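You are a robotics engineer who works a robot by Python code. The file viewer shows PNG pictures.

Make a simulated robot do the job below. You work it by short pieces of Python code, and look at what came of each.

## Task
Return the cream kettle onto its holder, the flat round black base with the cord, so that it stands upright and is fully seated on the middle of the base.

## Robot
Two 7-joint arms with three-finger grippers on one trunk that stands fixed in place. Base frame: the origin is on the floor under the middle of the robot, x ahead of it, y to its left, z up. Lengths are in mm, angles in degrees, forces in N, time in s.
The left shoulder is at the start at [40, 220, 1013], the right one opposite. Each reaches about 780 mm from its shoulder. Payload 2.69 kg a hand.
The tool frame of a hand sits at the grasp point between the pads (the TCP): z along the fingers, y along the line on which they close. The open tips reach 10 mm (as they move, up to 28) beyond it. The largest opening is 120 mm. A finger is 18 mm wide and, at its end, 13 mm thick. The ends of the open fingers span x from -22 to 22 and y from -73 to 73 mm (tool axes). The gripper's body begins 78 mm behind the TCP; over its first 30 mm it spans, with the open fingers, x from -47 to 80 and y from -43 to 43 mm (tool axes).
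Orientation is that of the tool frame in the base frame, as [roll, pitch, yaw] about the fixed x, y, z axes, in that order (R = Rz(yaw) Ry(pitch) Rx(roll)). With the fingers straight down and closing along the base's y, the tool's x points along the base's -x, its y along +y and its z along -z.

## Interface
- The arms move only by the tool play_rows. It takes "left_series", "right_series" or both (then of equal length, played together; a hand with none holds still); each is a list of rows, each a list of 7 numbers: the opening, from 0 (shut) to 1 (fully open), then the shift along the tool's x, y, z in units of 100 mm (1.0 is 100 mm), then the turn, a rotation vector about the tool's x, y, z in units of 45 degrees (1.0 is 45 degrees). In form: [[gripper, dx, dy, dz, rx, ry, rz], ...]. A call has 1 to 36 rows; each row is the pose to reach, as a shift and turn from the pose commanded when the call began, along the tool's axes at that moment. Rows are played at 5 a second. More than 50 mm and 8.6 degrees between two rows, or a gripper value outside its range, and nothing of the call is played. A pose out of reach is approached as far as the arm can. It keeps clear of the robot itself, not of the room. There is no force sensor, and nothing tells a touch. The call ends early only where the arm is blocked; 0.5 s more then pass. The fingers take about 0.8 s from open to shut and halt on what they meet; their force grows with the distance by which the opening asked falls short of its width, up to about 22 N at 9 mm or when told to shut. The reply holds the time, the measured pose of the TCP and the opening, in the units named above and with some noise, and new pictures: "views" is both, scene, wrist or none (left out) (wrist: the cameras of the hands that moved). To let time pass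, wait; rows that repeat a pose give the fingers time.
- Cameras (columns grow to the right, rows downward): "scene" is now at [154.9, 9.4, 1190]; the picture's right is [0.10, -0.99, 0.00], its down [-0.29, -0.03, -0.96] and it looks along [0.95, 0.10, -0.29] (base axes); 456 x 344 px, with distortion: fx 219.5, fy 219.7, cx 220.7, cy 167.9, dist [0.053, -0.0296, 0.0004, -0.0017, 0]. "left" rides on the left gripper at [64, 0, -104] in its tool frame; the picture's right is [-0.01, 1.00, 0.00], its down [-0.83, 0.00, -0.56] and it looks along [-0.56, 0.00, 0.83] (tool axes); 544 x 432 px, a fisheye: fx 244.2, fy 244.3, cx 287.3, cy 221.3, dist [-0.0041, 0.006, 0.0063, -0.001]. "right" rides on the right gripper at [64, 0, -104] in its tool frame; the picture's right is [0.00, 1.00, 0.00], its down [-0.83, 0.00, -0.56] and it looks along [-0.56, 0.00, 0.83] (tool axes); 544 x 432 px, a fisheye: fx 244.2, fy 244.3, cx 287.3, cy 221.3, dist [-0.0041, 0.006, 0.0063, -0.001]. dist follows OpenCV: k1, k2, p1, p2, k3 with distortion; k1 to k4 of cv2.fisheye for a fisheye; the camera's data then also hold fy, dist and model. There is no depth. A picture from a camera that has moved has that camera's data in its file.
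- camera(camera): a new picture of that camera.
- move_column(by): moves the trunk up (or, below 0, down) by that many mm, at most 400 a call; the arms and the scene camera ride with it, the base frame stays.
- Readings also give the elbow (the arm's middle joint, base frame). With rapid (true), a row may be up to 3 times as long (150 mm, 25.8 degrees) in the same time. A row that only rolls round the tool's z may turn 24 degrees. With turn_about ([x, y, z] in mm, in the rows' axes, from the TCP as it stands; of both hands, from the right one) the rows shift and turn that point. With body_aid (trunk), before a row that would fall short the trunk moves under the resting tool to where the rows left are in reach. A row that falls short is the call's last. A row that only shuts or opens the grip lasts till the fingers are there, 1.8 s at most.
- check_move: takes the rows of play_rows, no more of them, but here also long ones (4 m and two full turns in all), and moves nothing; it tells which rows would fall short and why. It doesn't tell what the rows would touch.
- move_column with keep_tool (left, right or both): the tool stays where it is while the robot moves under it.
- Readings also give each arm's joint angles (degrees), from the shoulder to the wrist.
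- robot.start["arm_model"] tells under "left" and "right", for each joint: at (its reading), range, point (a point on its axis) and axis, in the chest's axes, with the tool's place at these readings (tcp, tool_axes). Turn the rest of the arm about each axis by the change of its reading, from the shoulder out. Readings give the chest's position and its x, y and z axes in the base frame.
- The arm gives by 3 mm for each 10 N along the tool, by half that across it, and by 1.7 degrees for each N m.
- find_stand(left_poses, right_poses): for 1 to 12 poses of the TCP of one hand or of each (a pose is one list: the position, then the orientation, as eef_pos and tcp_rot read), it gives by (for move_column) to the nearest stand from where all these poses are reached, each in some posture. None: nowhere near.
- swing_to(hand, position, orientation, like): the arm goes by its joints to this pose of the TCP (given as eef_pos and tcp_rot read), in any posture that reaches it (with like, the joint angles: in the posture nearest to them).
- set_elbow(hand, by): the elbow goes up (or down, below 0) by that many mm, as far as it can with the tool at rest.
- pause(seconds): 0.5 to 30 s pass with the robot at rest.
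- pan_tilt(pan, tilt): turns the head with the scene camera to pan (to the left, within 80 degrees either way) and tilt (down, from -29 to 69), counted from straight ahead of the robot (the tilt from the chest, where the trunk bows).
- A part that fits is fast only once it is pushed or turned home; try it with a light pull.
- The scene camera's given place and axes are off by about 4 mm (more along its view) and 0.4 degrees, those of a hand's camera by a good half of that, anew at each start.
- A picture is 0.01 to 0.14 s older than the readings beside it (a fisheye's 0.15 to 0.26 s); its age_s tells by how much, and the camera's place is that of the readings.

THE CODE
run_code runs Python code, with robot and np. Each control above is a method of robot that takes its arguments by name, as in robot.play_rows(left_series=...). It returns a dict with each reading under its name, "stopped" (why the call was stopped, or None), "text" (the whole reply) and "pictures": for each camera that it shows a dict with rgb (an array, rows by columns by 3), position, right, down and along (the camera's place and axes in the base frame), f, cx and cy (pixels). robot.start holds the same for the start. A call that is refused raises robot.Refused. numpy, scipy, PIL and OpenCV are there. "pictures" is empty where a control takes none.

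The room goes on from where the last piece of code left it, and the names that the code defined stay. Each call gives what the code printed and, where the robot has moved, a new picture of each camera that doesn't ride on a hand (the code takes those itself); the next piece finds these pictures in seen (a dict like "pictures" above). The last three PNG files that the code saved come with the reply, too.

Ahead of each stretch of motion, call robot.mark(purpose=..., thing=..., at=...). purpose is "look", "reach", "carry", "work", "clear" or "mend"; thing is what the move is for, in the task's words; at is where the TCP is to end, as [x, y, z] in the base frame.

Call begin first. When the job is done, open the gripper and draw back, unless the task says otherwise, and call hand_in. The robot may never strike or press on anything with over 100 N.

Request:
begin()

```text
The code runs in /workdir/runs/start0.
t: 0.0
left_eef_pos: [368.2, 170.5, 1124.6]
left_tcp_rot: [-179.9, 0.1, -180.0]
left_opening: 120.1
left_joint angles: [169.6, 29.4, 68.6, 78.7, -43.1, -109.7, 48.0]
left_elbow: [189.7, 338.9, 1232.3]
right_eef_pos: [318.0, -131.8, 1155.2]
right_tcp_rot: [180.0, 0.0, -180.0]
right_opening: 120.1
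right_joint angles: [169.6, 26.8, 81.0, 80.1, -39.7, -115.0, 60.7]
right_elbow: [189.9, -326.6, 1240.1]
trunk travel left (down, up): [-380.0, 58.0]
chest position: [21.4, 0.2, 1019.7]
chest axes: [[0.9316, 0.0, -0.3634], [0.0, 1.0, 0.0], [0.3634, 0.0, 0.9316]]
head pan, tilt: [5.7, 17.1]
at 0 s; pictures: scene
```

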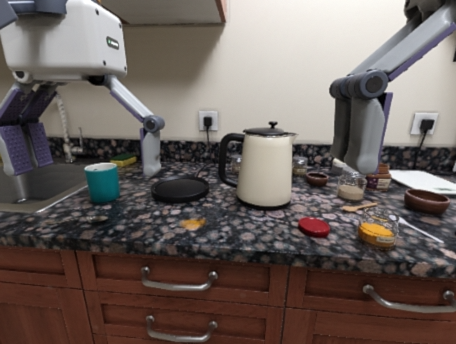

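```python
from PIL import Image
import cv2, json
s=robot.start
print(s.keys())
for k,v in s.items():
    if k not in('pictures','text'): print(k,v)
def save(p,name,scale=2):
    im=Image.fromarray(p['rgb']); im=im.resize((im.width*scale,im.height*scale),Image.LANCZOS); im.save(name)
P={}
for c in ['scene','left','right']:
    r=robot.camera(camera=c); p=r['pictures'][c]; P[c]=p
    print(c,{k:v for k,v in p.items() if k!='rgb'})
    save(p,c+'0.png',3 if c=='scene' else 2)
```

```text
dict_keys(['stopped', 'text', 't', 'left_eef_pos', 'left_tcp_rot', 'left_opening', 'left_joint angles', 'left_elbow', 'right_eef_pos', 'right_tcp_rot', 'right_opening', 'right_joint angles', 'right_elbow', 'trunk travel left (down, up)', 'chest position', 'chest axes', 'head pan, tilt', 'pictures', 'arm_model'])
stopped None
t 0.0
left_eef_pos [368.2, 170.5, 1124.6]
left_tcp_rot [-179.9, 0.1, -180.0]
left_opening 120.1
left_joint angles [169.6, 29.4, 68.6, 78.7, -43.1, -109.7, 48.0]
left_elbow [189.7, 338.9, 1232.3]
right_eef_pos [318.0, -131.8, 1155.2]
right_tcp_rot [180.0, 0.0, -180.0]
right_opening 120.1
right_joint angles [169.6, 26.8, 81.0, 80.1, -39.7, -115.0, 60.7]
right_elbow [189.9, -326.6, 1240.1]
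trunk travel left (down, up) [-380.0, 58.0]
chest position [21.4, 0.2, 1019.7]
chest axes [[0.9316, 0.0, -0.3634], [0.0, 1.0, 0.0], [0.3634, 0.0, 0.9316]]
head pan, tilt [5.7, 17.1]
arm_model {'left': {'at': [169.6, 29.44, 68.61, 78.7, -43.09, -109.74, 48.01], 'range': [[-66.0, 170.0], [-23.0, 147.0], [-147.0, 147.0], [2.0, 144.0], [-164.0, 164.0], [-115.0, 115.0], [-172.0, 172.0]], 'point': [[20.0, 154.2, 0.0], [20.0, 220.2, 0.0], [33.7, 263.2, 74.8], [78.3, 340.4, 260.3], [120.1, 298.4, 328.8], [204.8, 170.7, 428.4], [224.9, 170.7, 377.2]], 'axis': [[0.0, -1.0, 0.0], [-0.9836, 0.0, 0.1806], [-0.1573, -0.4916, -0.8565], [0.8835, 0.3176, -0.3444], [-0.4636, 0.6989, -0.5447], [-0.6914, -0.6698, -0.2708], [-0.3649, 0.0003, 0.931]], 'slides': [False, False, False, False, False, False, False], 'tcp': [285.2, 170.6, 223.2], 'tool_axes': [[-0.931, -0.0009, -0.3649], [-0.0008, 1.0, -0.0006], [0.3649, -0.0003, -0.931]]}, 'right': {'at': [169.6, 26.81, 80.97, 80.09, -39.74, -115.0, 60.75], 'range': [[-66.0, 170.0], [-23.0, 147.0], [-147.0, 147.0], [2.0, 144.0], [-164.0, 164.0], [-115.0, 115.0], [-172.0, 172.0]], 'point': [[20.0, -154.2, 0.0], [20.0, -220.2, 0.0], [34.1, -259.6, 76.7], [73.6, -326.6, 267.2], [99.2, -275.5, 337.4], [146.6, -130.9, 438.8], [166.5, -130.9, 387.6]], 'axis': [[0.0, -1.0, 0.0], [0.9836, 0.0, -0.1806], [0.1612, -0.451, 0.8778], [-0.9586, 0.1401, 0.248], [0.259, 0.7907, 0.5547], [0.8128, -0.4887, 0.3171], [0.3634, 0.0, -0.9316]], 'slides': [False, False, False, False, False, False, False], 'tcp': [226.7, -130.9, 233.5], 'tool_axes': [[-0.9316, 0.0, -0.3634], [0.0, 1.0, 0.0], [0.3634, 0.0, -0.9316]]}}
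scene {'position': array([ 154.9,    9.4, 1190. ]), 'right': array([ 0.1001, -0.995 ,  0.    ]), 'down': array([-0.2918, -0.0294, -0.956 ]), 'along': array([ 0.9512,  0.0957, -0.2933]), 'f': 219.5, 'cx': 220.7, 'cy': 167.9, 'fy': 219.7, 'dist': array([ 0.053 , -0.0296,  0.0004, -0.0017,  0.    ]), 'model': 'radial', 'age_s': 0.121}
left {'position': array([ 304.4,  170.5, 1228.1]), 'right': array([ 3.7e-03,  1.0e+00, -6.0e-04]), 'down': array([ 0.8306, -0.0027,  0.5568]), 'along': array([ 0.5568, -0.0025, -0.8306]), 'f': 244.2, 'cx': 287.3, 'cy': 221.3, 'fy': 244.3, 'dist': array([-0.0041,  0.006 ,  0.0063, -0.001 ]), 'model': 'fisheye', 'age_s': 0.219}
right {'position': array([ 255. , -132.6, 1257.7]), 'right': array([-4.2e-03,  1.0e+00, -3.0e-04]), 'down': array([0.831 , 0.0037, 0.5563]), 'along': array([ 0.5563,  0.002 , -0.831 ]), 'f': 244.2, 'cx': 287.3, 'cy': 221.3, 'fy': 244.3, 'dist': array([-0.0041,  0.006 ,  0.0063, -0.001 ]), 'model': 'fisheye', 'age_s': 0.179}
at 0 s; pictures: scene0.png, left0.png, right0.png
```

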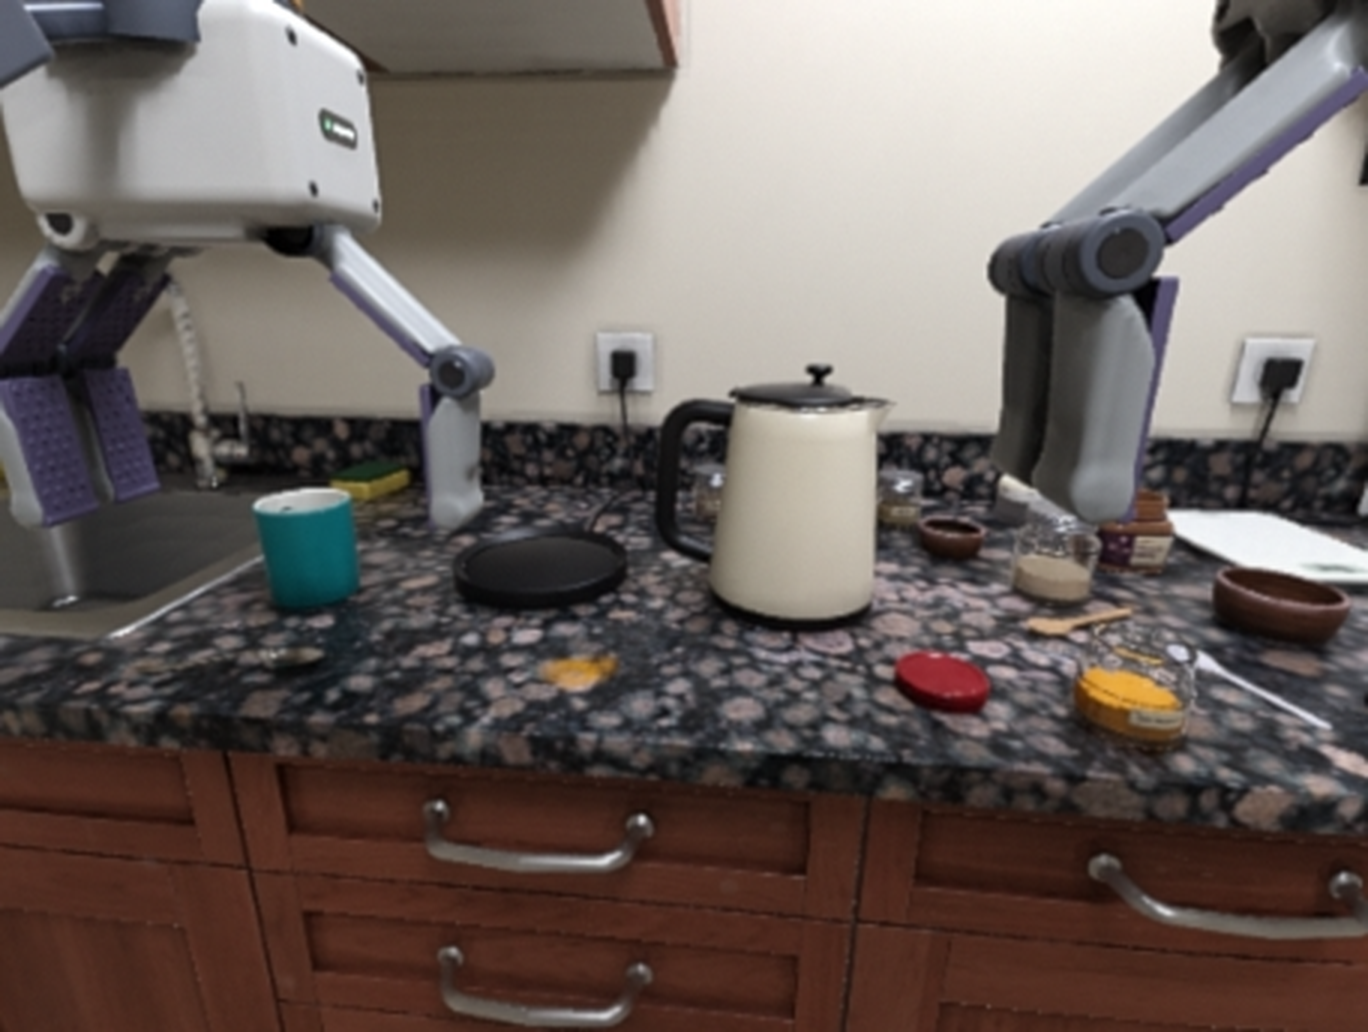

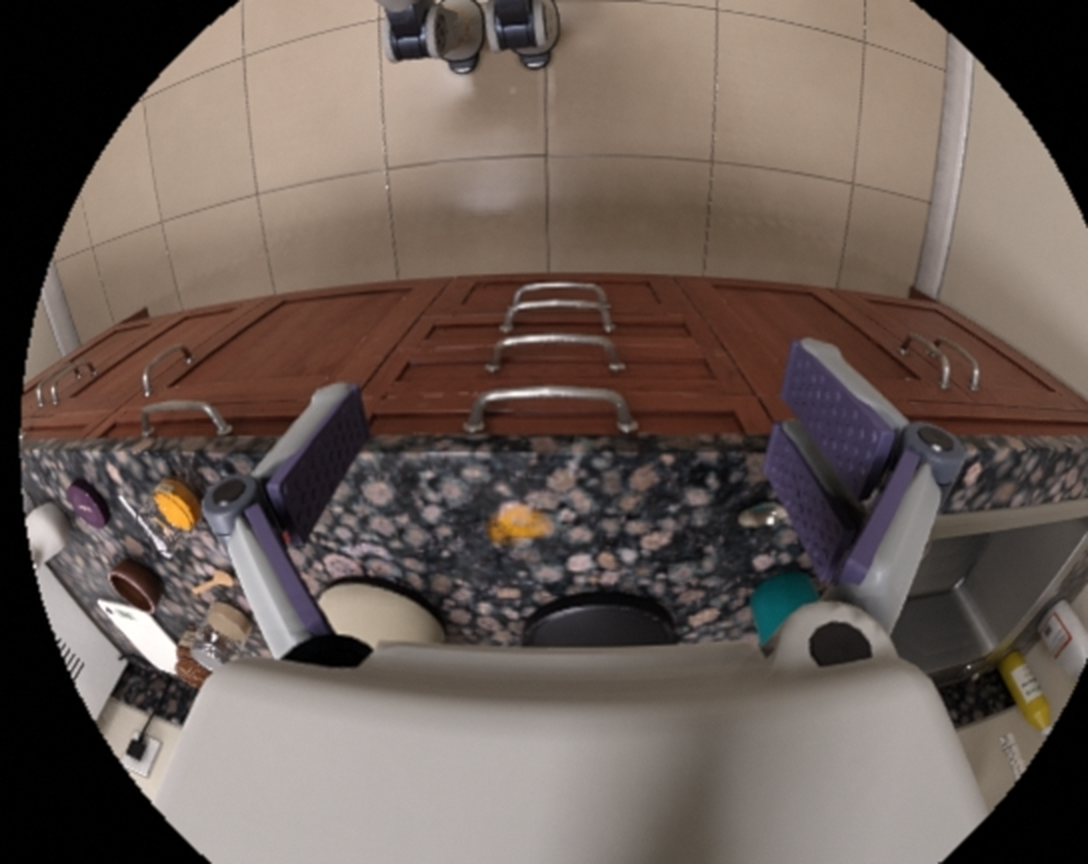

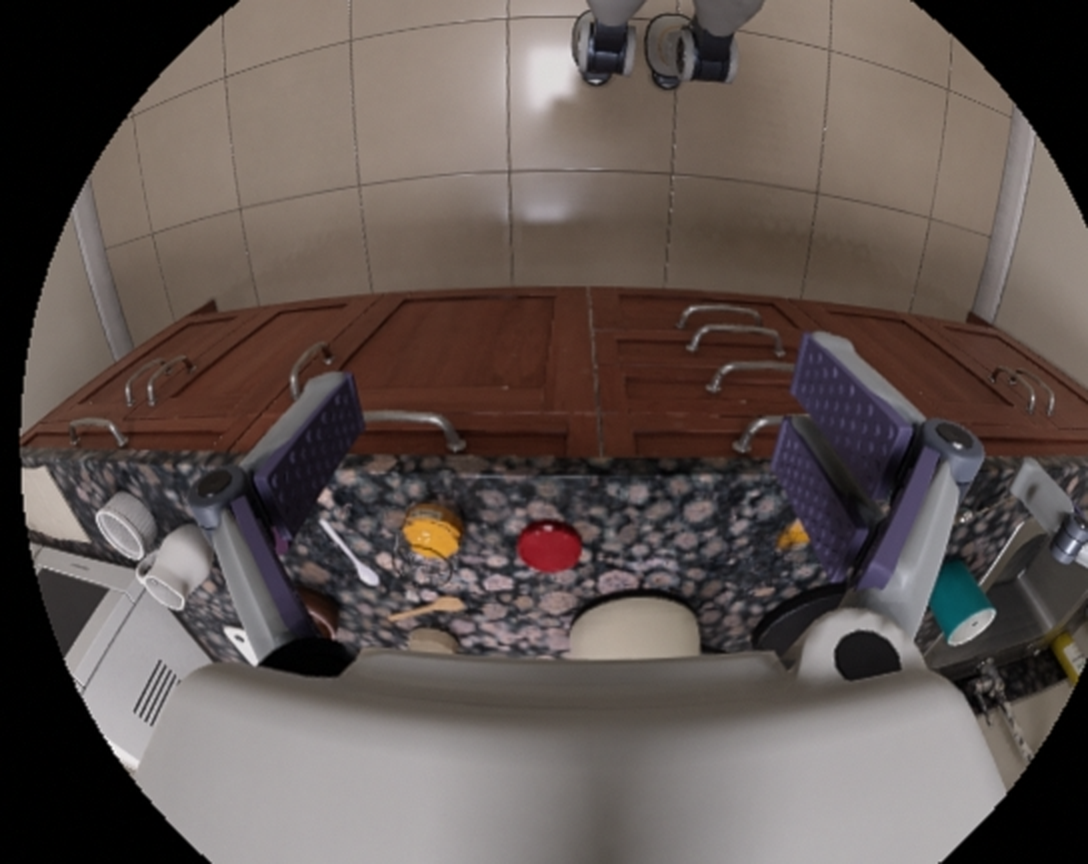

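```python
from scipy.spatial.transform import Rotation as Rot
def K(p): return np.array([[p['f'],0,p['cx']],[0,p['fy'],p['cy']],[0,0,1.]])
def RC(p): return np.array([p['right'],p['down'],p['along']]).T
def ray(p,u,v):
    pt=np.array([[[u,v]]],float)
    if p['model']=='fisheye':
        xd=(u-p['cx'])/p['f']; yd=(v-p['cy'])/p['fy']; td=np.hypot(xd,yd); k=p['dist']; t=td
        for i in range(20):
            t=td/(1+k[0]*t**2+k[1]*t**4+k[2]*t**6+k[3]*t**8)
        d=np.array([xd/td*np.sin(t),yd/td*np.sin(t),np.cos(t)])
    else:
        n=cv2.undistortPointsIter(pt,K(p),np.array(p['dist']),None,None,(3,50,1e-9))[0,0]
        d=np.array([n[0],n[1],1.])
    d=RC(p)@d
    return np.array(p['position'],float),d/np.linalg.norm(d)
def proj(p,X):
    X=np.atleast_2d(np.array(X,float)); c=(X-p['position'])@RC(p)
    if p['model']=='fisheye':
        r=np.hypot(c[:,0],c[:,1]); t=np.arctan2(r,c[:,2]); k=p['dist']
        td=t*(1+k[0]*t**2+k[1]*t**4+k[2]*t**6+k[3]*t**8)
        return np.c_[p['cx']+p['f']*td*c[:,0]/r,p['cy']+p['fy']*td*c[:,1]/r]
    return cv2.projectPoints(c,np.zeros(3),np.zeros(3),K(p),np.array(p['dist']))[0][:,0]
def onz(p,u,v,z):
    o,d=ray(p,u,v); return o+d*(z-o[2])/d[2]
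def tri(*obs):
    A=np.zeros((3,3));b=np.zeros(3);rs=[]
    for p,u,v in obs:
        o,d=ray(p,u,v);M=np.eye(3)-np.outer(d,d);A+=M;b+=M@o;rs.append((o,M))
    X=np.linalg.solve(A,b); return X.round(1),[round(np.linalg.norm(M@(X-o)),1) for o,M in rs]
def crop(p,box,name,s=8,grid=10,gamma=1.0,pts=None):
    from PIL import ImageDraw
    a=p['rgb'].astype(float)
    a=(255*(a/255)**gamma).astype(np.uint8)
    im=Image.fromarray(a).crop(box); im=im.resize((im.width*s,im.height*s),Image.BICUBIC)
    d=ImageDraw.Draw(im)
    if grid:
        for x in range((box[0]//grid+1)*grid,box[2],grid):
            X=(x-box[0]+.5)*s; d.line([(X,0),(X,8)],fill=(255,255,0)); d.text((X-8,10),str(x),fill=(255,255,0))
        for y in range((box[1]//grid+1)*grid,box[3],grid):
            Y=(y-box[1]+.5)*s; d.line([(0,Y),(8,Y)],fill=(255,255,0)); d.text((10,Y-5),str(y),fill=(255,255,0))
    if pts is not None:
        for q in pts:
            X=(q[0]-box[0]+.5)*s;Y=(q[1]-box[1]+.5)*s; d.ellipse([X-1.2,Y-1.2,X+1.2,Y+1.2],fill=(0,255,0))
    im.save(name)
print(tri((P['scene'],580/3-.33,672/3-.33),(P['left'],260,261)))
print(tri((P['scene'],942/3-.33,673/3-.33),(P['right'],274.5,274.5)))
print(tri((P['scene'],1065/3,624/3),(P['right'],445/2,604/2),(P['left'],222/2,579/2)))
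def avg(c,n=6):
    ps=[robot.camera(camera=c)['pictures'][c] for i in range(n)]
    p=dict(ps[-1]); p['rgb']=np.mean([q['rgb'].astype(float) for q in ps],0).round().astype(np.uint8)
    for k in['position','right','down','along']: p[k]=np.mean([q[k] for q in ps],0)
    return p
S0=avg('scene');L0=avg('left');R0=avg('right')
crop(S0,(140,105,310,225),'a.png',s=8,gamma=.65)
crop(L0,(140,240,400,340),'b.png',s=5,gamma=.65)
crop(R0,(240,240,500,340),'c.png',s=5,gamma=.65)
```

```text
(array([601.1, 120.2, 913.1]), [np.float64(1.1), np.float64(1.1)])
(array([ 605.8, -154.6,  925.3]), [np.float64(2.8), np.float64(2.8)])
(array([ 724.7, -288.7,  911.1]), [np.float64(5.6), np.float64(4.2), np.float64(3.5)])
at 0 s; pictures: a.png, b.png, c.png
```

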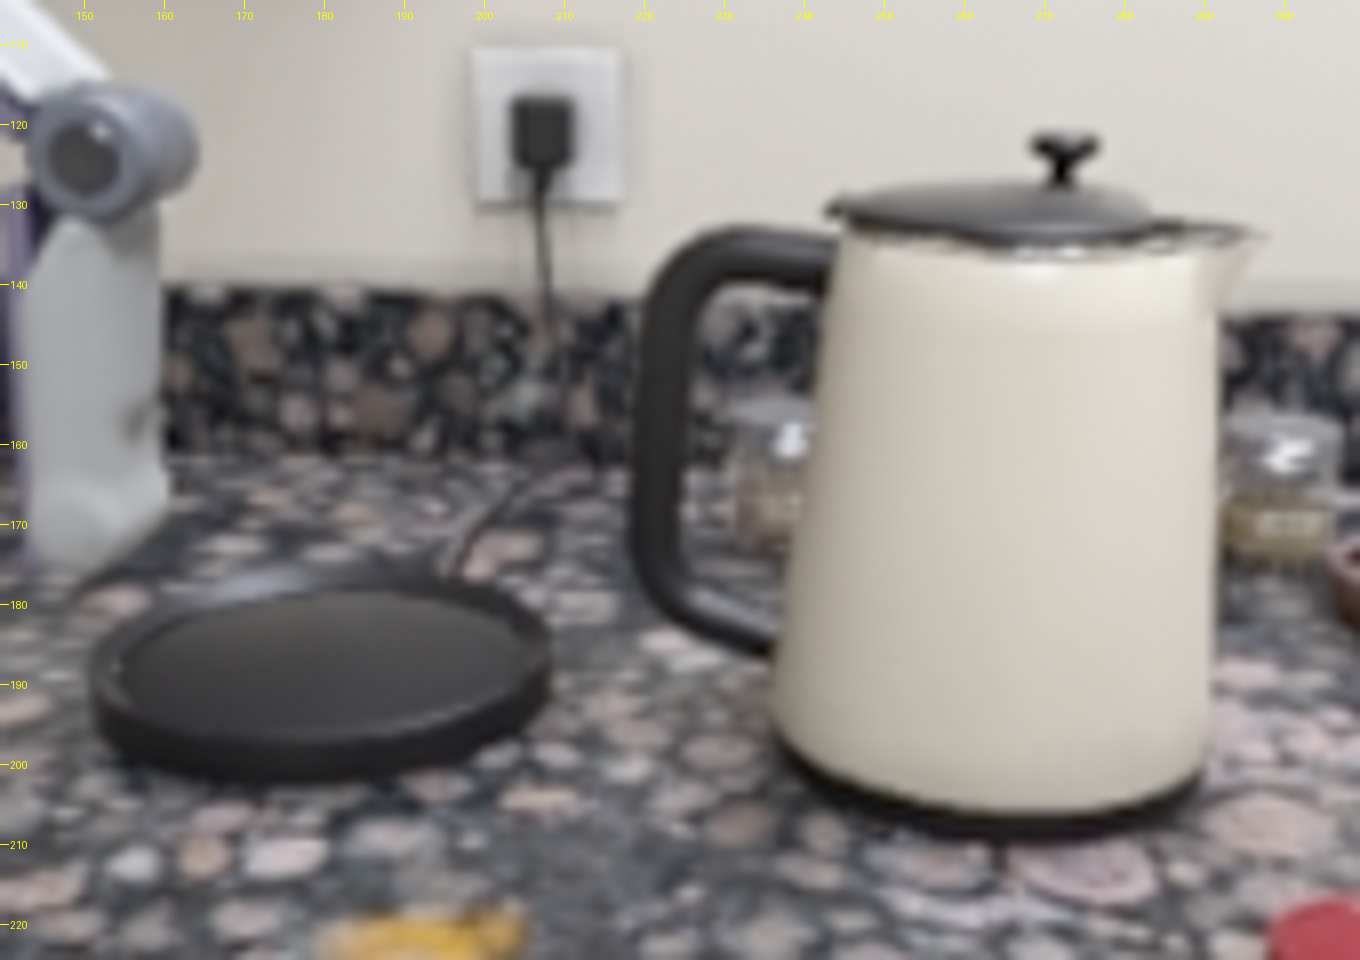

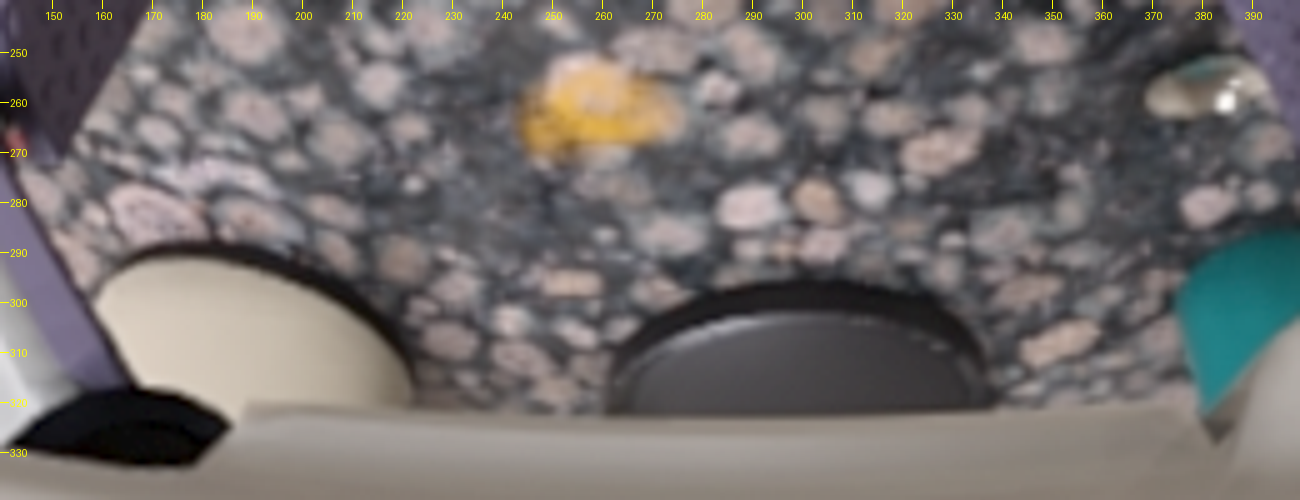

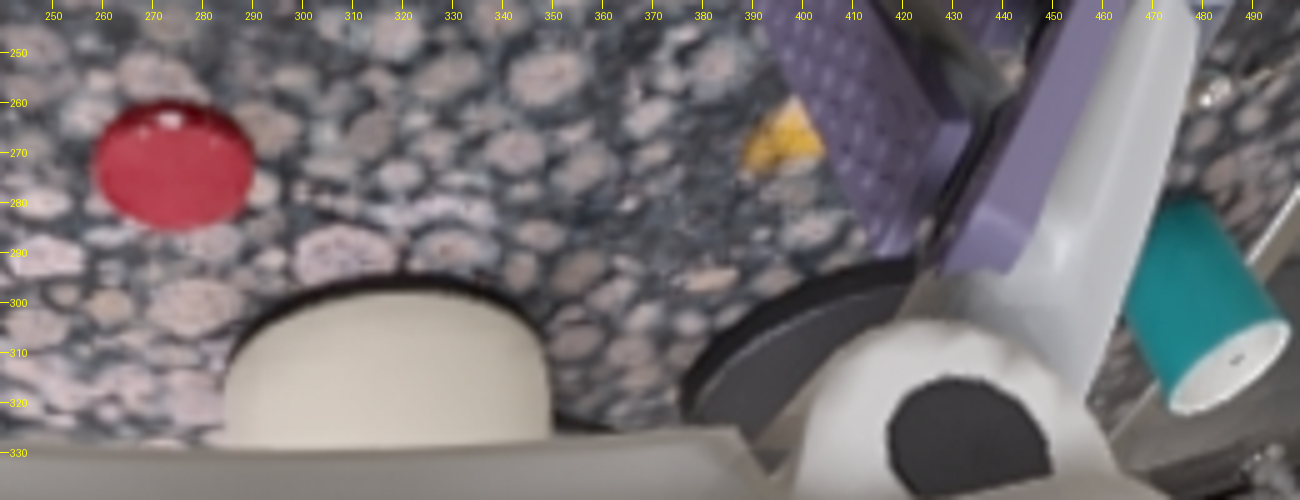

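```python
for o in [((S0,175,211.5),(L0,289.5,280.7)),((S0,165,211.5),(L0,302.8,279.5)),((S0,156.5,212),(L0,313.2,277.3)),((S0,206.7,204.2),(L0,253.5,296),(R0,381.5,295.3)),((S0,274.5,213),(L0,170.5,283.5),(R0,308.5,290)),((L0,170.5,283.5),(R0,308.5,290)),((L0,253.5,296),(R0,381.5,295.3)),((L0,220,290.5),(R0,355.5,293.5))]:
    print(tri(*o))
from scipy.optimize import least_squares
def circ(c,r,z,n=360):
    a=np.linspace(0,2*np.pi,n,endpoint=False); return np.c_[c[0]+r*np.cos(a),c[1]+r*np.sin(a),np.full(n,z)]
def fitc(obs,z):
    X=np.array([onz(p,u,v,z) for p,u,v in obs])
    f=lambda q:np.hypot(X[:,0]-q[0],X[:,1]-q[1])-q[2]
    r=least_squares(f,[X[:,0].mean()+20,X[:,1].mean(),70]); return r.x.round(1),np.round(r.fun,1)
def a2(x,y): return (S0,140+x/8-.5,105+y/8-.5)
def b2(x,y): return (L0,140+x/5-.5,240+y/5-.5)
def c2(x,y): return (R0,240+x/5-.5,240+y/5-.5)
for z in (905,910,915):
    print(z,'base bottom',fitc([a2(100,725),a2(150,760),a2(220,778),a2(300,781),a2(400,770),a2(480,746),a2(540,708),b2(620,355),b2(680,310),b2(740,287),b2(810,278),b2(880,286),b2(950,319),c2(700,368),c2(760,310),c2(830,273),c2(890,257)],z))
    print(z,'kettle bottom',fitc([a2(790,770),a2(850,810),a2(930,835),a2(1020,842),a2(1100,836),a2(1180,803),b2(130,255),b2(190,240),b2(260,251),b2(340,290),b2(400,345),c2(250,322),c2(320,285),c2(400,271),c2(470,278),c2(530,312)],z))
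for z in (925,930,935):
    print(z,'base inner',fitc([a2(122,670),a2(160,712),a2(230,731),a2(320,732),a2(420,715),a2(500,677),a2(521,645),a2(470,603),a2(370,589),a2(250,598),a2(160,630)],z))
    print(z,'base outer',fitc([a2(90,672),a2(130,618),a2(220,580),a2(320,568),a2(430,572),a2(510,597),a2(552,645)],z))
```

```text
(array([640.6, 173.5, 922.3]), [np.float64(0.6), np.float64(0.6)])
(array([636.6, 197.9, 923.2]), [np.float64(0.6), np.float64(0.6)])
(array([628.8, 216.4, 925.2]), [np.float64(0.7), np.float64(0.7)])
(array([703.5,  99.7, 910.6]), [np.float64(5.3), np.float64(0.9), np.float64(4.5)])
(array([675.8, -81.3, 909.4]), [np.float64(4.0), np.float64(1.9), np.float64(5.1)])
(array([677.9, -83.7, 906. ]), [np.float64(3.0), np.float64(3.0)])
(array([707.2,  98.1, 905.8]), [np.float64(1.1), np.float64(1.1)])
(array([693.3,  27.9, 905.8]), [np.float64(1.0), np.float64(1.0)])
905 base bottom (array([797.8, 201.5,  85.7]), array([  5.5,  -5.2, -10.5, -14.4, -14.6, -11.2,  -2.8,   7.7,   5.2,
         6.3,   6.3,   4. ,  -0.8,   1.4,   5. ,   8.4,   9.8]))
905 kettle bottom (array([770.4, -58.6,  74.7]), array([ 2.9, -3.1, -6.1, -9.6, -9.1, -5.2,  3.9,  1.4, -1. , -5. , -3.4,
        5.5,  6. ,  7.2,  7.9,  7.6]))
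910 base bottom (array([790.3, 199.2,  85.6]), array([  4.2,  -4.5,  -8.5, -11.7, -12. ,  -9.6,  -3.1,   4.7,   2.8,
         4.5,   5. ,   3.3,  -0.7,   2.8,   5.7,   8.2,   8.8]))
910 kettle bottom (array([763.8, -57.7,  75.2]), array([ 2.4, -1.7, -3.8, -7. , -7.1, -5.3,  1.1, -0. , -1.3, -4.2, -2.2,
        5.9,  5.9,  6.4,  6.2,  4.8]))
915 base bottom (array([782.8, 197. ,  85.6]), array([ 3.1, -3.7, -6.5, -9. , -9.5, -8. , -3.3,  1.7,  0.4,  2.6,  3.8,
        2.6, -0.7,  4. ,  6.5,  8.1,  7.8]))
915 kettle bottom (array([757.5, -56.9,  75.9]), array([ 2. , -0.3, -1.4, -4.4, -5.1, -5.3, -1.8, -1.4, -1.5, -3.4, -1.3,
        6.2,  5.8,  5.5,  4.5,  2. ]))
925 base inner (array([801.7, 206.3,  77.8]), array([ 0.4, -0.5,  0.7, -0.1, -0.6, -0.7,  1.1,  0.6, -1.3,  0.6, -0.3]))
925 base outer (array([815.6, 210.8,  92. ]), array([-0.5, -1.9,  3.2,  0.4, -0.7, -3. ,  2.5]))
930 base inner (array([789.5, 202.6,  76.4]), array([ 0.4, -0.5,  0.7, -0.1, -0.6, -0.7,  1.1,  0.6, -1.3,  0.5, -0.3]))
930 base outer (array([803.2, 207. ,  90.3]), array([-0.5, -1.8,  3.2,  0.4, -0.7, -2.9,  2.4]))
935 base inner (array([777.3, 198.9,  74.9]), array([ 0.4, -0.5,  0.7, -0.1, -0.6, -0.7,  1.1,  0.6, -1.3,  0.5, -0.3]))
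935 base outer (array([790.7, 203.2,  88.6]), array([-0.5, -1.8,  3.1,  0.3, -0.7, -2.8,  2.4]))
at 0 s; pictures: none, as the robot has not moved
```

```python
def Rtool(yaw,pitch,camup=False,roll=0):
    z=np.array([np.cos(np.radians(yaw))*np.cos(np.radians(pitch)),np.sin(np.radians(yaw))*np.cos(np.radians(pitch)),-np.sin(np.radians(pitch))])
    y=np.array([-np.sin(np.radians(yaw)),np.cos(np.radians(yaw)),0])*(-1 if camup else 1)
    return np.c_[np.cross(y,z),y,z]
def eul(R): return Rot.from_matrix(R).as_euler('xyz',degrees=True).round(2).tolist()
for camup in (False,True):
  for pitch in (0,15,25,35,45):
    poses=[[780,68,1040]+eul(Rtool(-8,pitch,camup)),[790,200,1085]+eul(Rtool(0,pitch,camup)),[795,328,1060]+eul(Rtool(0,pitch,camup))]
    try:
        r=robot.find_stand(left_poses=poses); print(camup,pitch,r['text'])
    except Exception as e: print(camup,pitch,e)
def ortho(p,z,x0=540,x1=900,y0=-300,y1=450,res=1.5):
    xs=np.arange(x1,x0,-res);ys=np.arange(y1,y0,-res)
    X,Y=np.meshgrid(xs,ys,indexing='ij')
    uv=proj(p,np.c_[X.ravel(),Y.ravel(),np.full(X.size,z)]).reshape(*X.shape,2).astype(np.float32)
    return cv2.remap(p['rgb'],uv[...,0],uv[...,1],cv2.INTER_CUBIC)
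im=np.vstack([ortho(p,907) for p in (S0,L0,R0)])
Image.fromarray(im).resize((im.shape[1]*2,im.shape[0]*2),Image.BICUBIC).save('a.png')
```

```text
solution.py:74: UserWarning: Gimbal lock detected. Setting third angle to zero since it is not possible to uniquely determine all angles.
False 0 by: None
False 15 by: None
False 25 by: None
False 35 by: None
False 45 by: None
True 0 by: None
True 15 by: None
True 25 by: None
True 35 by: None
True 45 by: None
at 0 s; pictures: scene, a.png
```

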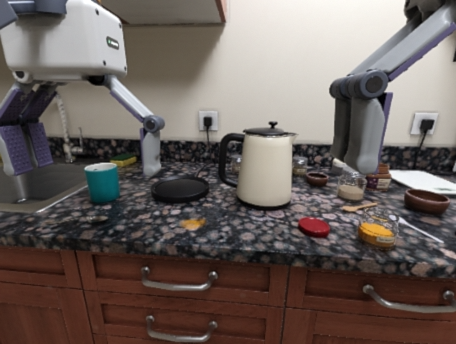

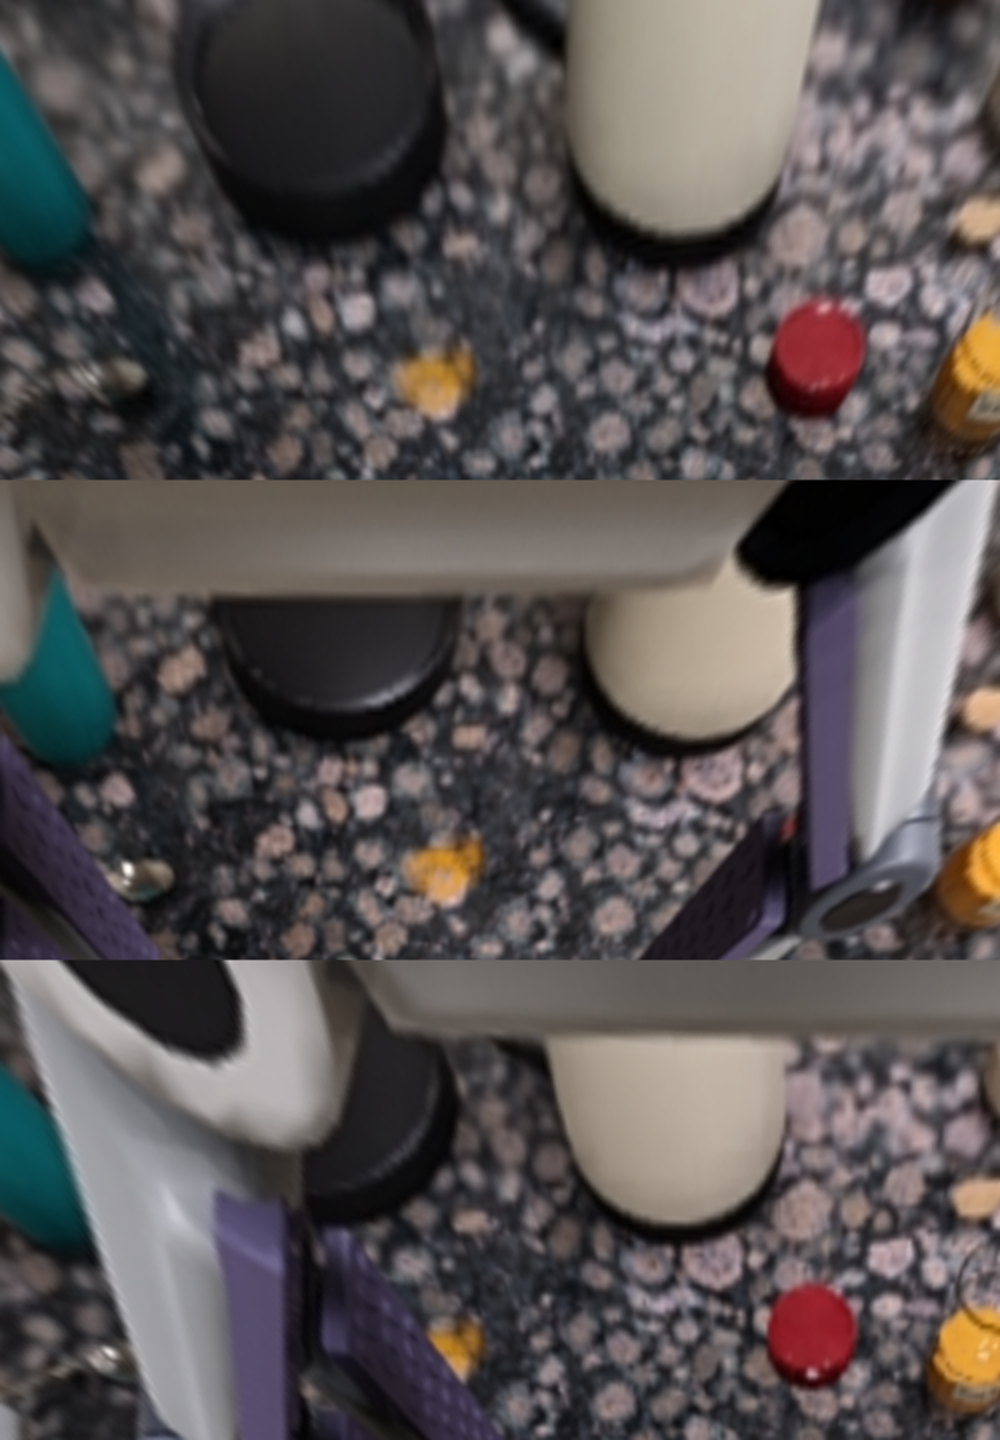

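```python
import warnings; warnings.simplefilter('ignore')
def fs(poses,hand='left'):
    try:
        r=robot.find_stand(**{hand+'_poses':poses}); return r['by']
    except Exception as e: return str(e)
for pos,yaw in (([780,68,1040],-8),([740,68,1040],-8),([795,328,1060],8),([750,328,1060],8),([700,300,1060],8)):
  for camup in (False,True):
    print(pos,camup,[(pitch,fs([pos+eul(Rtool(yaw,pitch,camup))])) for pitch in (1,15,30,45)])
```

```text
[780, 68, 1040] False [(1, -100.0), (15, None), (30, None), (45, None)]
[780, 68, 1040] True [(1, -100.0), (15, None), (30, None), (45, None)]
[740, 68, 1040] False [(1, 0.0), (15, 0.0), (30, None), (45, None)]
[740, 68, 1040] True [(1, 0.0), (15, 0.0), (30, None), (45, None)]
[795, 328, 1060] False [(1, None), (15, None), (30, None), (45, None)]
[795, 328, 1060] True [(1, None), (15, None), (30, None), (45, None)]
[750, 328, 1060] False [(1, 0.0), (15, 0.0), (30, None), (45, None)]
[750, 328, 1060] True [(1, 0.0), (15, 0.0), (30, None), (45, None)]
[700, 300, 1060] False [(1, 0.0), (15, 0.0), (30, 0.0), (45, None)]
[700, 300, 1060] True [(1, 0.0), (15, 0.0), (30, 0.0), (45, None)]
at 0 s; pictures: scene
```

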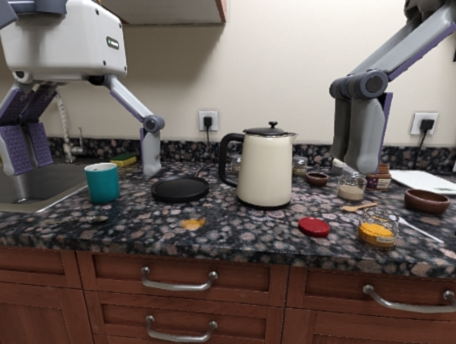

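```python
def gray(a): 
    g=cv2.cvtColor(a,cv2.COLOR_RGB2GRAY).astype(np.float32); return g
def matches(pa,pb,z,box,res=1.5,half=14,srch=16,thr=.8,step=14,ok=None):
    x0,x1,y0,y1=box
    A=gray(ortho(pa,z,x0,x1,y0,y1,res));B=gray(ortho(pb,z,x0,x1,y0,y1,res))
    A=cv2.GaussianBlur(A,(0,0),1);B=cv2.GaussianBlur(B,(0,0),1)
    out=[]
    m=half+srch
    for i in range(m,A.shape[0]-m,step):
        for j in range(m,A.shape[1]-m,step):
            X=np.array([x1-i*res,y1-j*res,z])
            if ok is not None and not ok(X): continue
            t=A[i-half:i+half+1,j-half:j+half+1]
            if t.std()<10: continue
            c=cv2.matchTemplate(B[i-m:i+m+1,j-m:j+m+1],t,cv2.TM_CCOEFF_NORMED)
            a,b=np.unravel_index(c.argmax(),c.shape)
            if c.max()<thr or a in(0,2*srch) or b in(0,2*srch): continue
            da=.5*(c[a-1,b]-c[a+1,b])/(c[a-1,b]-2*c[a,b]+c[a+1,b]); db=.5*(c[a,b-1]-c[a,b+1])/(c[a,b-1]-2*c[a,b]+c[a,b+1])
            Y=X-np.array([(a+da-srch)*res,(b+db-srch)*res,0])
            out.append((proj(pa,X)[0],proj(pb,Y)[0]))
    return out
def ok(X):
    return X[0]>545 and np.hypot(X[0]-800,X[1]-202)>125 and np.hypot(X[0]-770,X[1]+57)>110 and np.hypot(X[0]-625,X[1]+165)>65 and X[1]<310 and X[1]>-230 and X[0]<760
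box=(490,820,-320,400)
M={('S','L'):matches(S0,L0,907,box,ok=ok),('S','R'):matches(S0,R0,907,box,ok=ok),('L','R'):matches(L0,R0,907,box,ok=ok)}
print({k:len(v) for k,v in M.items()})
def adj(p,q):
    p=dict(p);R=RC(p);U,_,V=np.linalg.svd(R);R=U@V
    p['position']=p['position']+R@q[:3];R=R@Rot.from_rotvec(np.radians(q[3:6])).as_matrix()
    p['right'],p['down'],p['along']=R.T; return p
base={'S':S0,'L':L0,'R':R0}
def cray(p,uv): return np.array([RC(p).T@ray(p,*x)[1] for x in uv])
MR={k:(cray(base[k[0]],[m[0] for m in v]),cray(base[k[1]],[m[1] for m in v])) for k,v in M.items()}
def hit(p,d,z):
    d=d@RC(p).T; return p['position']+d*((z-p['position'][2])/d[:,2:3])
sig=np.array([3,3,5,.3,.3,.3]+[1.8,1.8,2.5,.18,.18,.18]*2)
def resid(q):
    c={k:adj(base[k],q[6*i:6*i+6]) for i,k in enumerate('SLR')};r=[]
    for k,(a,b) in MR.items(): r.append((hit(c[k[0]],a,q[18])-hit(c[k[1]],b,q[18]))[:,:2].ravel()/1.0)
    return np.concatenate(r+[q[:18]/sig])
sol=least_squares(resid,np.r_[np.zeros(18),907],loss='soft_l1');q=sol.x
print(q.round(2),np.median(np.abs(sol.fun)),np.sqrt(np.diag(np.linalg.inv(sol.jac.T@sol.jac))).round(2))
S1,L1,R1=[adj(base[k],q[6*i:6*i+6]) for i,k in enumerate('SLR')];ZC=q[18];qS,qL,qR=q[:6],q[6:12],q[12:18]
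def a2(x,y): return (S1,140+x/8-.5,105+y/8-.5)
def b2(x,y): return (L1,140+x/5-.5,240+y/5-.5)
def c2(x,y): return (R1,240+x/5-.5,240+y/5-.5)
z=ZC
print(z,'base bottom',fitc([a2(100,725),a2(150,760),a2(220,778),a2(300,781),a2(400,770),a2(480,746),a2(540,708),b2(620,355),b2(680,310),b2(740,287),b2(810,278),b2(880,286),b2(950,319),c2(700,368),c2(760,310),c2(830,273),c2(890,257)],z))
print(z,'kettle bottom',fitc([a2(790,770),a2(850,810),a2(930,835),a2(1020,842),a2(1100,836),a2(1180,803),b2(130,255),b2(190,240),b2(260,251),b2(340,290),b2(400,345),c2(250,322),c2(320,285),c2(400,271),c2(470,278),c2(530,312)],z))
for z in (920,925,930):
    print(z,'base inner',fitc([a2(122,670),a2(160,712),a2(230,731),a2(320,732),a2(420,715),a2(500,677),a2(521,645),a2(470,603),a2(370,589),a2(250,598),a2(160,630)],z))
crop(R1,(330,300,390,340),'c.png',s=16,gamma=.6)
crop(S1,(210,115,305,215),'a.png',s=12,gamma=.5)
```

```text
{('S', 'L'): 117, ('S', 'R'): 90, ('L', 'R'): 63}
[-7.0000e-02  1.4800e+00  4.9300e+00 -3.7000e-01  4.0000e-01 -4.0000e-01
 -9.6000e-01 -4.2000e-01 -2.2000e+00  2.5000e-01  0.0000e+00  1.1000e-01
  8.7000e-01  5.2000e-01  4.1000e-01 -8.0000e-02  0.0000e+00 -2.2000e-01
  9.0913e+02] 0.14314336784344306 [1.52 1.8  2.06 0.11 0.16 0.1  2.02 1.46 2.22 0.17 0.14 0.16 1.96 1.47
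 2.05 0.15 0.14 0.16 3.75]
909.1271767920274 base bottom (array([785.6, 196. ,  84.5]), array([ 0.4, -2.9, -3.6, -4.7, -3.9, -1.9,  2.5,  3.3,  0.8,  2.5,  3.5,
        2.5,  0. , -2.7, -1.6,  1.6,  4. ]))
909.1271767920274 kettle bottom (array([761.1, -58.5,  74.6]), array([ 0.8, -0.5, -0.8, -3. , -2.8, -1.2,  2.3,  0.8, -0.9, -4.1, -2.3,
        1.4,  0.5,  1.7,  3.3,  5. ]))
920 base inner (array([797.5, 198.8,  76.1]), array([ 1.2,  0.4,  0.8, -0.7, -1.6, -0.9,  1.8,  1.5, -1.6, -0.5, -0.6]))
925 base inner (array([785.5, 195.3,  74.7]), array([ 1.2,  0.4,  0.8, -0.7, -1.5, -0.9,  1.8,  1.5, -1.5, -0.5, -0.6]))
930 base inner (array([773.6, 191.8,  73.3]), array([ 1.2,  0.4,  0.8, -0.7, -1.5, -0.8,  1.8,  1.5, -1.5, -0.5, -0.5]))
at 0 s; pictures: c.png, a.png
```

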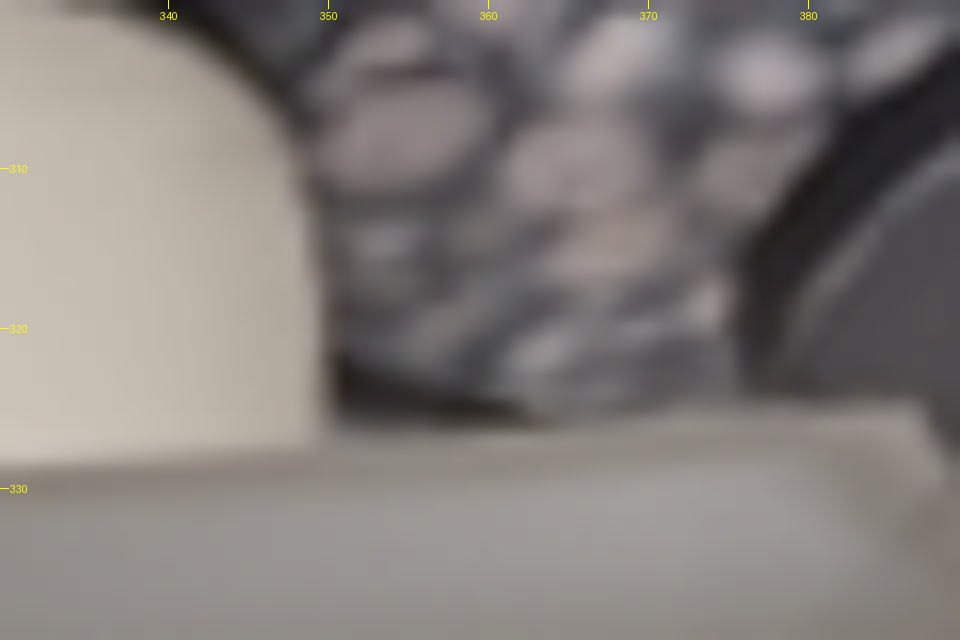

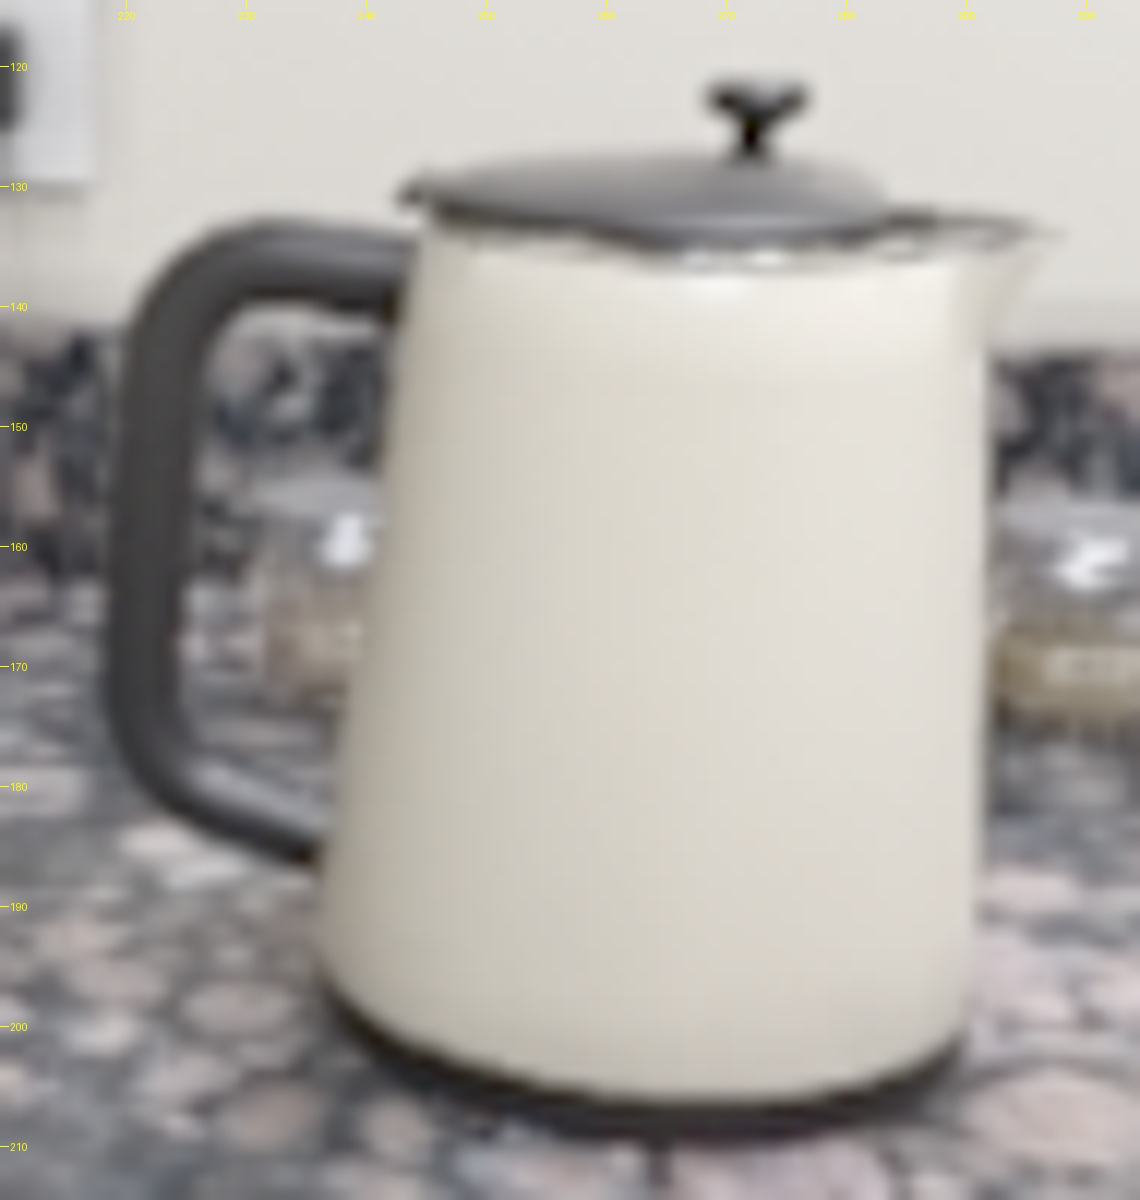

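```python
KC=np.array([761,-58.5])
def onplane(p,u,v,az,C=None):
    C=KC if C is None else C
    e=np.array([np.cos(np.radians(az)),np.sin(np.radians(az)),0]);n=np.array([-e[1],e[0],0])
    o,d=ray(p,u,v);c=np.r_[C,0];X=o+d*((c-o)@n)/(d@n); return round((X-c)@e,1),round(X[2],1)
for az in (65,75,85,95,105):
    print(az,'S',[onplane(S1,u,v,az) for u,v in [(236,186.7),(230,185),(225,182.7),(221,179.5)]])
    print(az,'R',[onplane(R1,u,v,az) for u,v in [(351,321.3),(356,323),(362,325.3)]])
    print('   bar',[onplane(S1,u,v,az) for u,v in [(219.6,147),(225.8,147),(218.4,172),(224.4,172),(232,132.7),(232,139.3)]],'spout',onplane(S1,297.5,134,az),'knob',onplane(S1,272.3,122.5,az),'hinge',onplane(S1,244,130.7,az))
print('body',[onplane(S1,u,v,84) for u,v in [(244.5,134),(242,145),(239.5,165),(236,193),(291.8,146),(291.5,170),(290.7,197)]])
print('mug',onz(S1,104.5,202.5,ZC),tri((S1,101,167),(R1,485,312.5)))
print('jar behind',onz(S1,238,174,ZC),onz(S1,300,175.5,ZC),'wall',onz(S1,190,161.5,ZC), 'edge',onz(L1,287,226,ZC))
```

```text
65 S [(np.float64(87.6), np.float64(926.1)), (np.float64(108.8), np.float64(927.3)), (np.float64(127.1), np.float64(931.4)), (np.float64(142.0), np.float64(939.4))]
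65 R [(np.float64(109.4), np.float64(910.2)), (np.float64(126.1), np.float64(912.4)), (np.float64(146.5), np.float64(916.1))]
   bar [(np.float64(148.2), np.float64(1045.3)), (np.float64(126.2), np.float64(1047.8)), (np.float64(152.0), np.float64(963.1)), (np.float64(129.9), np.float64(967.0)), (np.float64(106.2), np.float64(1092.7)), (np.float64(105.7), np.float64(1073.3))] spout (np.float64(-78.5), np.float64(1104.2)) knob (np.float64(-11.9), np.float64(1128.8)) hinge (np.float64(68.0), np.float64(1101.5))
75 S [(np.float64(81.9), np.float64(932.6)), (np.float64(101.2), np.float64(935.3)), (np.float64(117.5), np.float64(940.5)), (np.float64(130.8), np.float64(949.2))]
75 R [(np.float64(95.7), np.float64(923.7)), (np.float64(109.7), np.float64(927.8)), (np.float64(126.5), np.float64(933.7))]
   bar [(np.float64(136.2), np.float64(1051.1)), (np.float64(116.8), np.float64(1052.7)), (np.float64(139.6), np.float64(972.5)), (np.float64(120.0), np.float64(975.0)), (np.float64(98.8), np.float64(1095.6)), (np.float64(98.3), np.float64(1076.7))] spout (np.float64(-77.0), np.float64(1102.3)) knob (np.float64(-11.5), np.float64(1128.6)) hinge (np.float64(63.9), np.float64(1103.1))
85 S [(np.float64(79.1), np.float64(938.4)), (np.float64(97.3), np.float64(942.4)), (np.float64(112.5), np.float64(948.5)), (np.float64(124.7), np.float64(957.8))]
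85 R [(np.float64(87.4), np.float64(934.5)), (np.float64(99.7), np.float64(939.9)), (np.float64(114.3), np.float64(947.4))]
   bar [(np.float64(129.7), np.float64(1056.2)), (np.float64(111.8), np.float64(1057.1)), (np.float64(132.8), np.float64(980.8)), (np.float64(114.8), np.float64(982.0)), (np.float64(95.0), np.float64(1098.1)), (np.float64(94.6), np.float64(1079.7))] spout (np.float64(-77.9), np.float64(1100.4)) knob (np.float64(-11.4), np.float64(1128.4)) hinge (np.float64(62.1), np.float64(1104.7))
95 S [(np.float64(78.9), np.float64(944.1)), (np.float64(96.5), np.float64(949.1)), (np.float64(111.1), np.float64(956.1)), (np.float64(122.8), np.float64(965.8))]
95 R [(np.float64(82.8), np.float64(943.8)), (np.float64(94.0), np.float64(950.4)), (np.float64(107.3), np.float64(959.0))]
   bar [(np.float64(127.5), np.float64(1061.0)), (np.float64(110.4), np.float64(1061.2)), (np.float64(130.4), np.float64(988.5)), (np.float64(113.3), np.float64(988.7)), (np.float64(94.3), np.float64(1100.5)), (np.float64(93.9), np.float64(1082.6))] spout (np.float64(-81.3), np.float64(1098.4)) knob (np.float64(-11.7), np.float64(1128.2)) hinge (np.float64(62.2), np.float64(1106.1))
105 S [(np.float64(81.1), np.float64(949.8)), (np.float64(98.7), np.float64(956.0)), (np.float64(113.1), np.float64(963.8)), (np.float64(124.6), np.float64(973.9))]
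105 R [(np.float64(80.9), np.float64(952.5)), (np.float64(91.6), np.float64(960.0)), (np.float64(104.0), np.float64(969.6))]
   bar [(np.float64(129.2), np.float64(1065.8)), (np.float64(112.5), np.float64(1065.3)), (np.float64(132.0), np.float64(996.2)), (np.float64(115.3), np.float64(995.4)), (np.float64(96.5), np.float64(1102.9)), (np.float64(96.1), np.float64(1085.6))] spout (np.float64(-87.8), np.float64(1096.1)) knob (np.float64(-12.3), np.float64(1128.0)) hinge (np.float64(64.3), np.float64(1107.7))
body [(np.float64(60.5), np.float64(1095.6)), (np.float64(66.2), np.float64(1064.7)), (np.float64(71.1), np.float64(1005.9)), (np.float64(78.7), np.float64(917.5)), (np.float64(-66.8), np.float64(1068.2)), (np.float64(-72.9), np.float64(1001.4)), (np.float64(-78.7), np.float64(920.7))]
mug [684.58693353 379.89193542 909.12717679] (array([ 711.5,  392.4, 1003.1]), [np.float64(0.2), np.float64(0.2)])
jar behind [970.51356367  17.60463821 909.12717679] [ 982.00507981 -218.80053104  909.12717679] wall [1122.08498235  242.70067627  909.12717679] edge [524.65313848 168.07055325 909.12717679]
at 0 s; pictures: none, as the robot has not moved
```

```python
AM=robot.start['arm_model']['left']
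CH=(np.array(robot.start['chest position']),np.array(robot.start['chest axes']).T)
def fk(qj,CH=CH):
    R=np.eye(3);t=np.zeros(3);pts=[]
    for i in range(7):
        a=np.array(AM['axis'][i]);p=np.array(AM['point'][i]);pts.append(CH[0]+CH[1]@(R@p+t))
        Ri=Rot.from_rotvec(a/np.linalg.norm(a)*np.radians(qj[i]-AM['at'][i])).as_matrix()
        t=R@(p-Ri@p)+t;R=R@Ri
    return CH[0]+CH[1]@(R@np.array(AM['tcp'])+t),CH[1]@R@np.array(AM['tool_axes']).T,np.array(pts)
q0=np.array(AM['at']);print(fk(q0))
rg=np.array(AM['range'])
def ik(pos,R,qi,w=.02):
    def f(qj):
        p,Rr,_=fk(qj);return np.r_[p-pos,np.degrees(Rot.from_matrix(R.T@Rr).as_rotvec())*3,w*(qj-qi)]
    r=least_squares(f,np.clip(qi,rg[:,0]+.1,rg[:,1]-.1),bounds=(rg[:,0],rg[:,1]));return r.x,np.linalg.norm(r.fun[:6])
np.set_printoptions(suppress=True,precision=1,linewidth=160)
for camup in (False,True):
    for qi in (q0,[100,0,60,40,0,0,0],[100,0,0,40,0,0,0],[100,0,90,40,-90,0,-90],[100,10,90,40,0,0,90]):
        qq,e=ik(np.array([752,61,1040]),Rtool(3,12,camup),np.array(qi,float));print(camup,qq,round(e,1),fk(qq)[2][3])
for camup in (False,True):
  for pos,yaw in (([752,61,1040],3),([752,61,1080],3),([745,309,1062],20),([745,309,1085],20)):
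    print(pos,camup,[(pitch,fs([pos+eul(Rtool(yaw,pitch,camup))])) for pitch in (1,5,10,15,20,25)])
```

```text
(array([ 368.2032 ,  170.8    , 1123.99144]), array([[-9.9992426e-01, -9.6332000e-04,  1.6154400e-03],
       [-9.0000000e-04,  1.0000000e+00, -3.0000000e-04],
       [-1.6154400e-03, -2.6824000e-04, -9.9992426e-01]]), array([[  40.032  ,  154.4    , 1012.432  ],
       [  40.032  ,  220.4    , 1012.432  ],
       [  79.97724,  263.4    , 1077.1371 ],
       [ 188.9373 ,  340.6    , 1233.74126],
       [ 252.77108,  298.6    , 1282.36574],
       [ 367.87224,  170.9    , 1344.37312],
       [ 367.99132,  170.9    , 1289.37086]]))
False [ 134.3    0.9   54.6   50.7 -132.1  -41.3   90.5] 0.0 [ 314.8  201.9 1111.3]
False [136.7  -1.   47.8  50.8  51.9  38.8 -86.2] 0.0 [ 310.9  194.2 1120. ]
False [144.1 -12.2  18.7  50.8  70.4  26.1 -73.1] 0.1 [ 292.2  150.  1142.9]
False [ 104.2    0.2  127.9   50.8    2.7   56.  -129. ] 0.0 [331.2 199.2 993.8]
False [ 142.9   -9.4   25.2   50.7 -113.7  -29.1  104.1] 0.1 [ 296.5  161.  1140.1]
True [ 143.3  -10.3   23.1   50.8 -112.5  -28.2  -74.9] 0.0 [ 295.1  157.4 1141.2]
True [113.3   4.7 105.   50.8  17.3  54.1  64.1] 0.0 [ 332.1  217.1 1029.7]
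True [145.4 -23.   -5.1  50.7 -91.4 -14.6 -67.2] 0.0 [ 278.7  109.1 1139.9]
True [ 132.5    2.    59.3   50.7 -135.   -43.   -91.8] 0.0 [ 317.3  206.4 1104.7]
True [118.6   5.5  92.6  50.8  24.8  52.   70.9] 0.0 [ 330.1  220.3 1050.7]
[752, 61, 1040] False [(1, 0.0), (5, 0.0), (10, 0.0), (15, 0.0), (20, None), (25, None)]
[752, 61, 1080] False [(1, 0.0), (5, 0.0), (10, 0.0), (15, None), (20, None), (25, None)]
[745, 309, 1062] False [(1, 0.0), (5, 0.0), (10, 0.0), (15, 0.0), (20, 0.0), (25, None)]
[745, 309, 1085] False [(1, 0.0), (5, 0.0), (10, 0.0), (15, 0.0), (20, 0.0), (25, None)]
[752, 61, 1040] True [(1, 0.0), (5, 0.0), (10, 0.0), (15, 0.0), (20, None), (25, None)]
[752, 61, 1080] True [(1, 0.0), (5, 0.0), (10, 0.0), (15, None), (20, None), (25, None)]
[745, 309, 1062] True [(1, 0.0), (5, 0.0), (10, 0.0), (15, 0.0), (20, 0.0), (25, None)]
[745, 309, 1085] True [(1, 0.0), (5, 0.0), (10, 0.0), (15, 0.0), (20, 0.0), (25, None)]
at 0 s; pictures: scene
```

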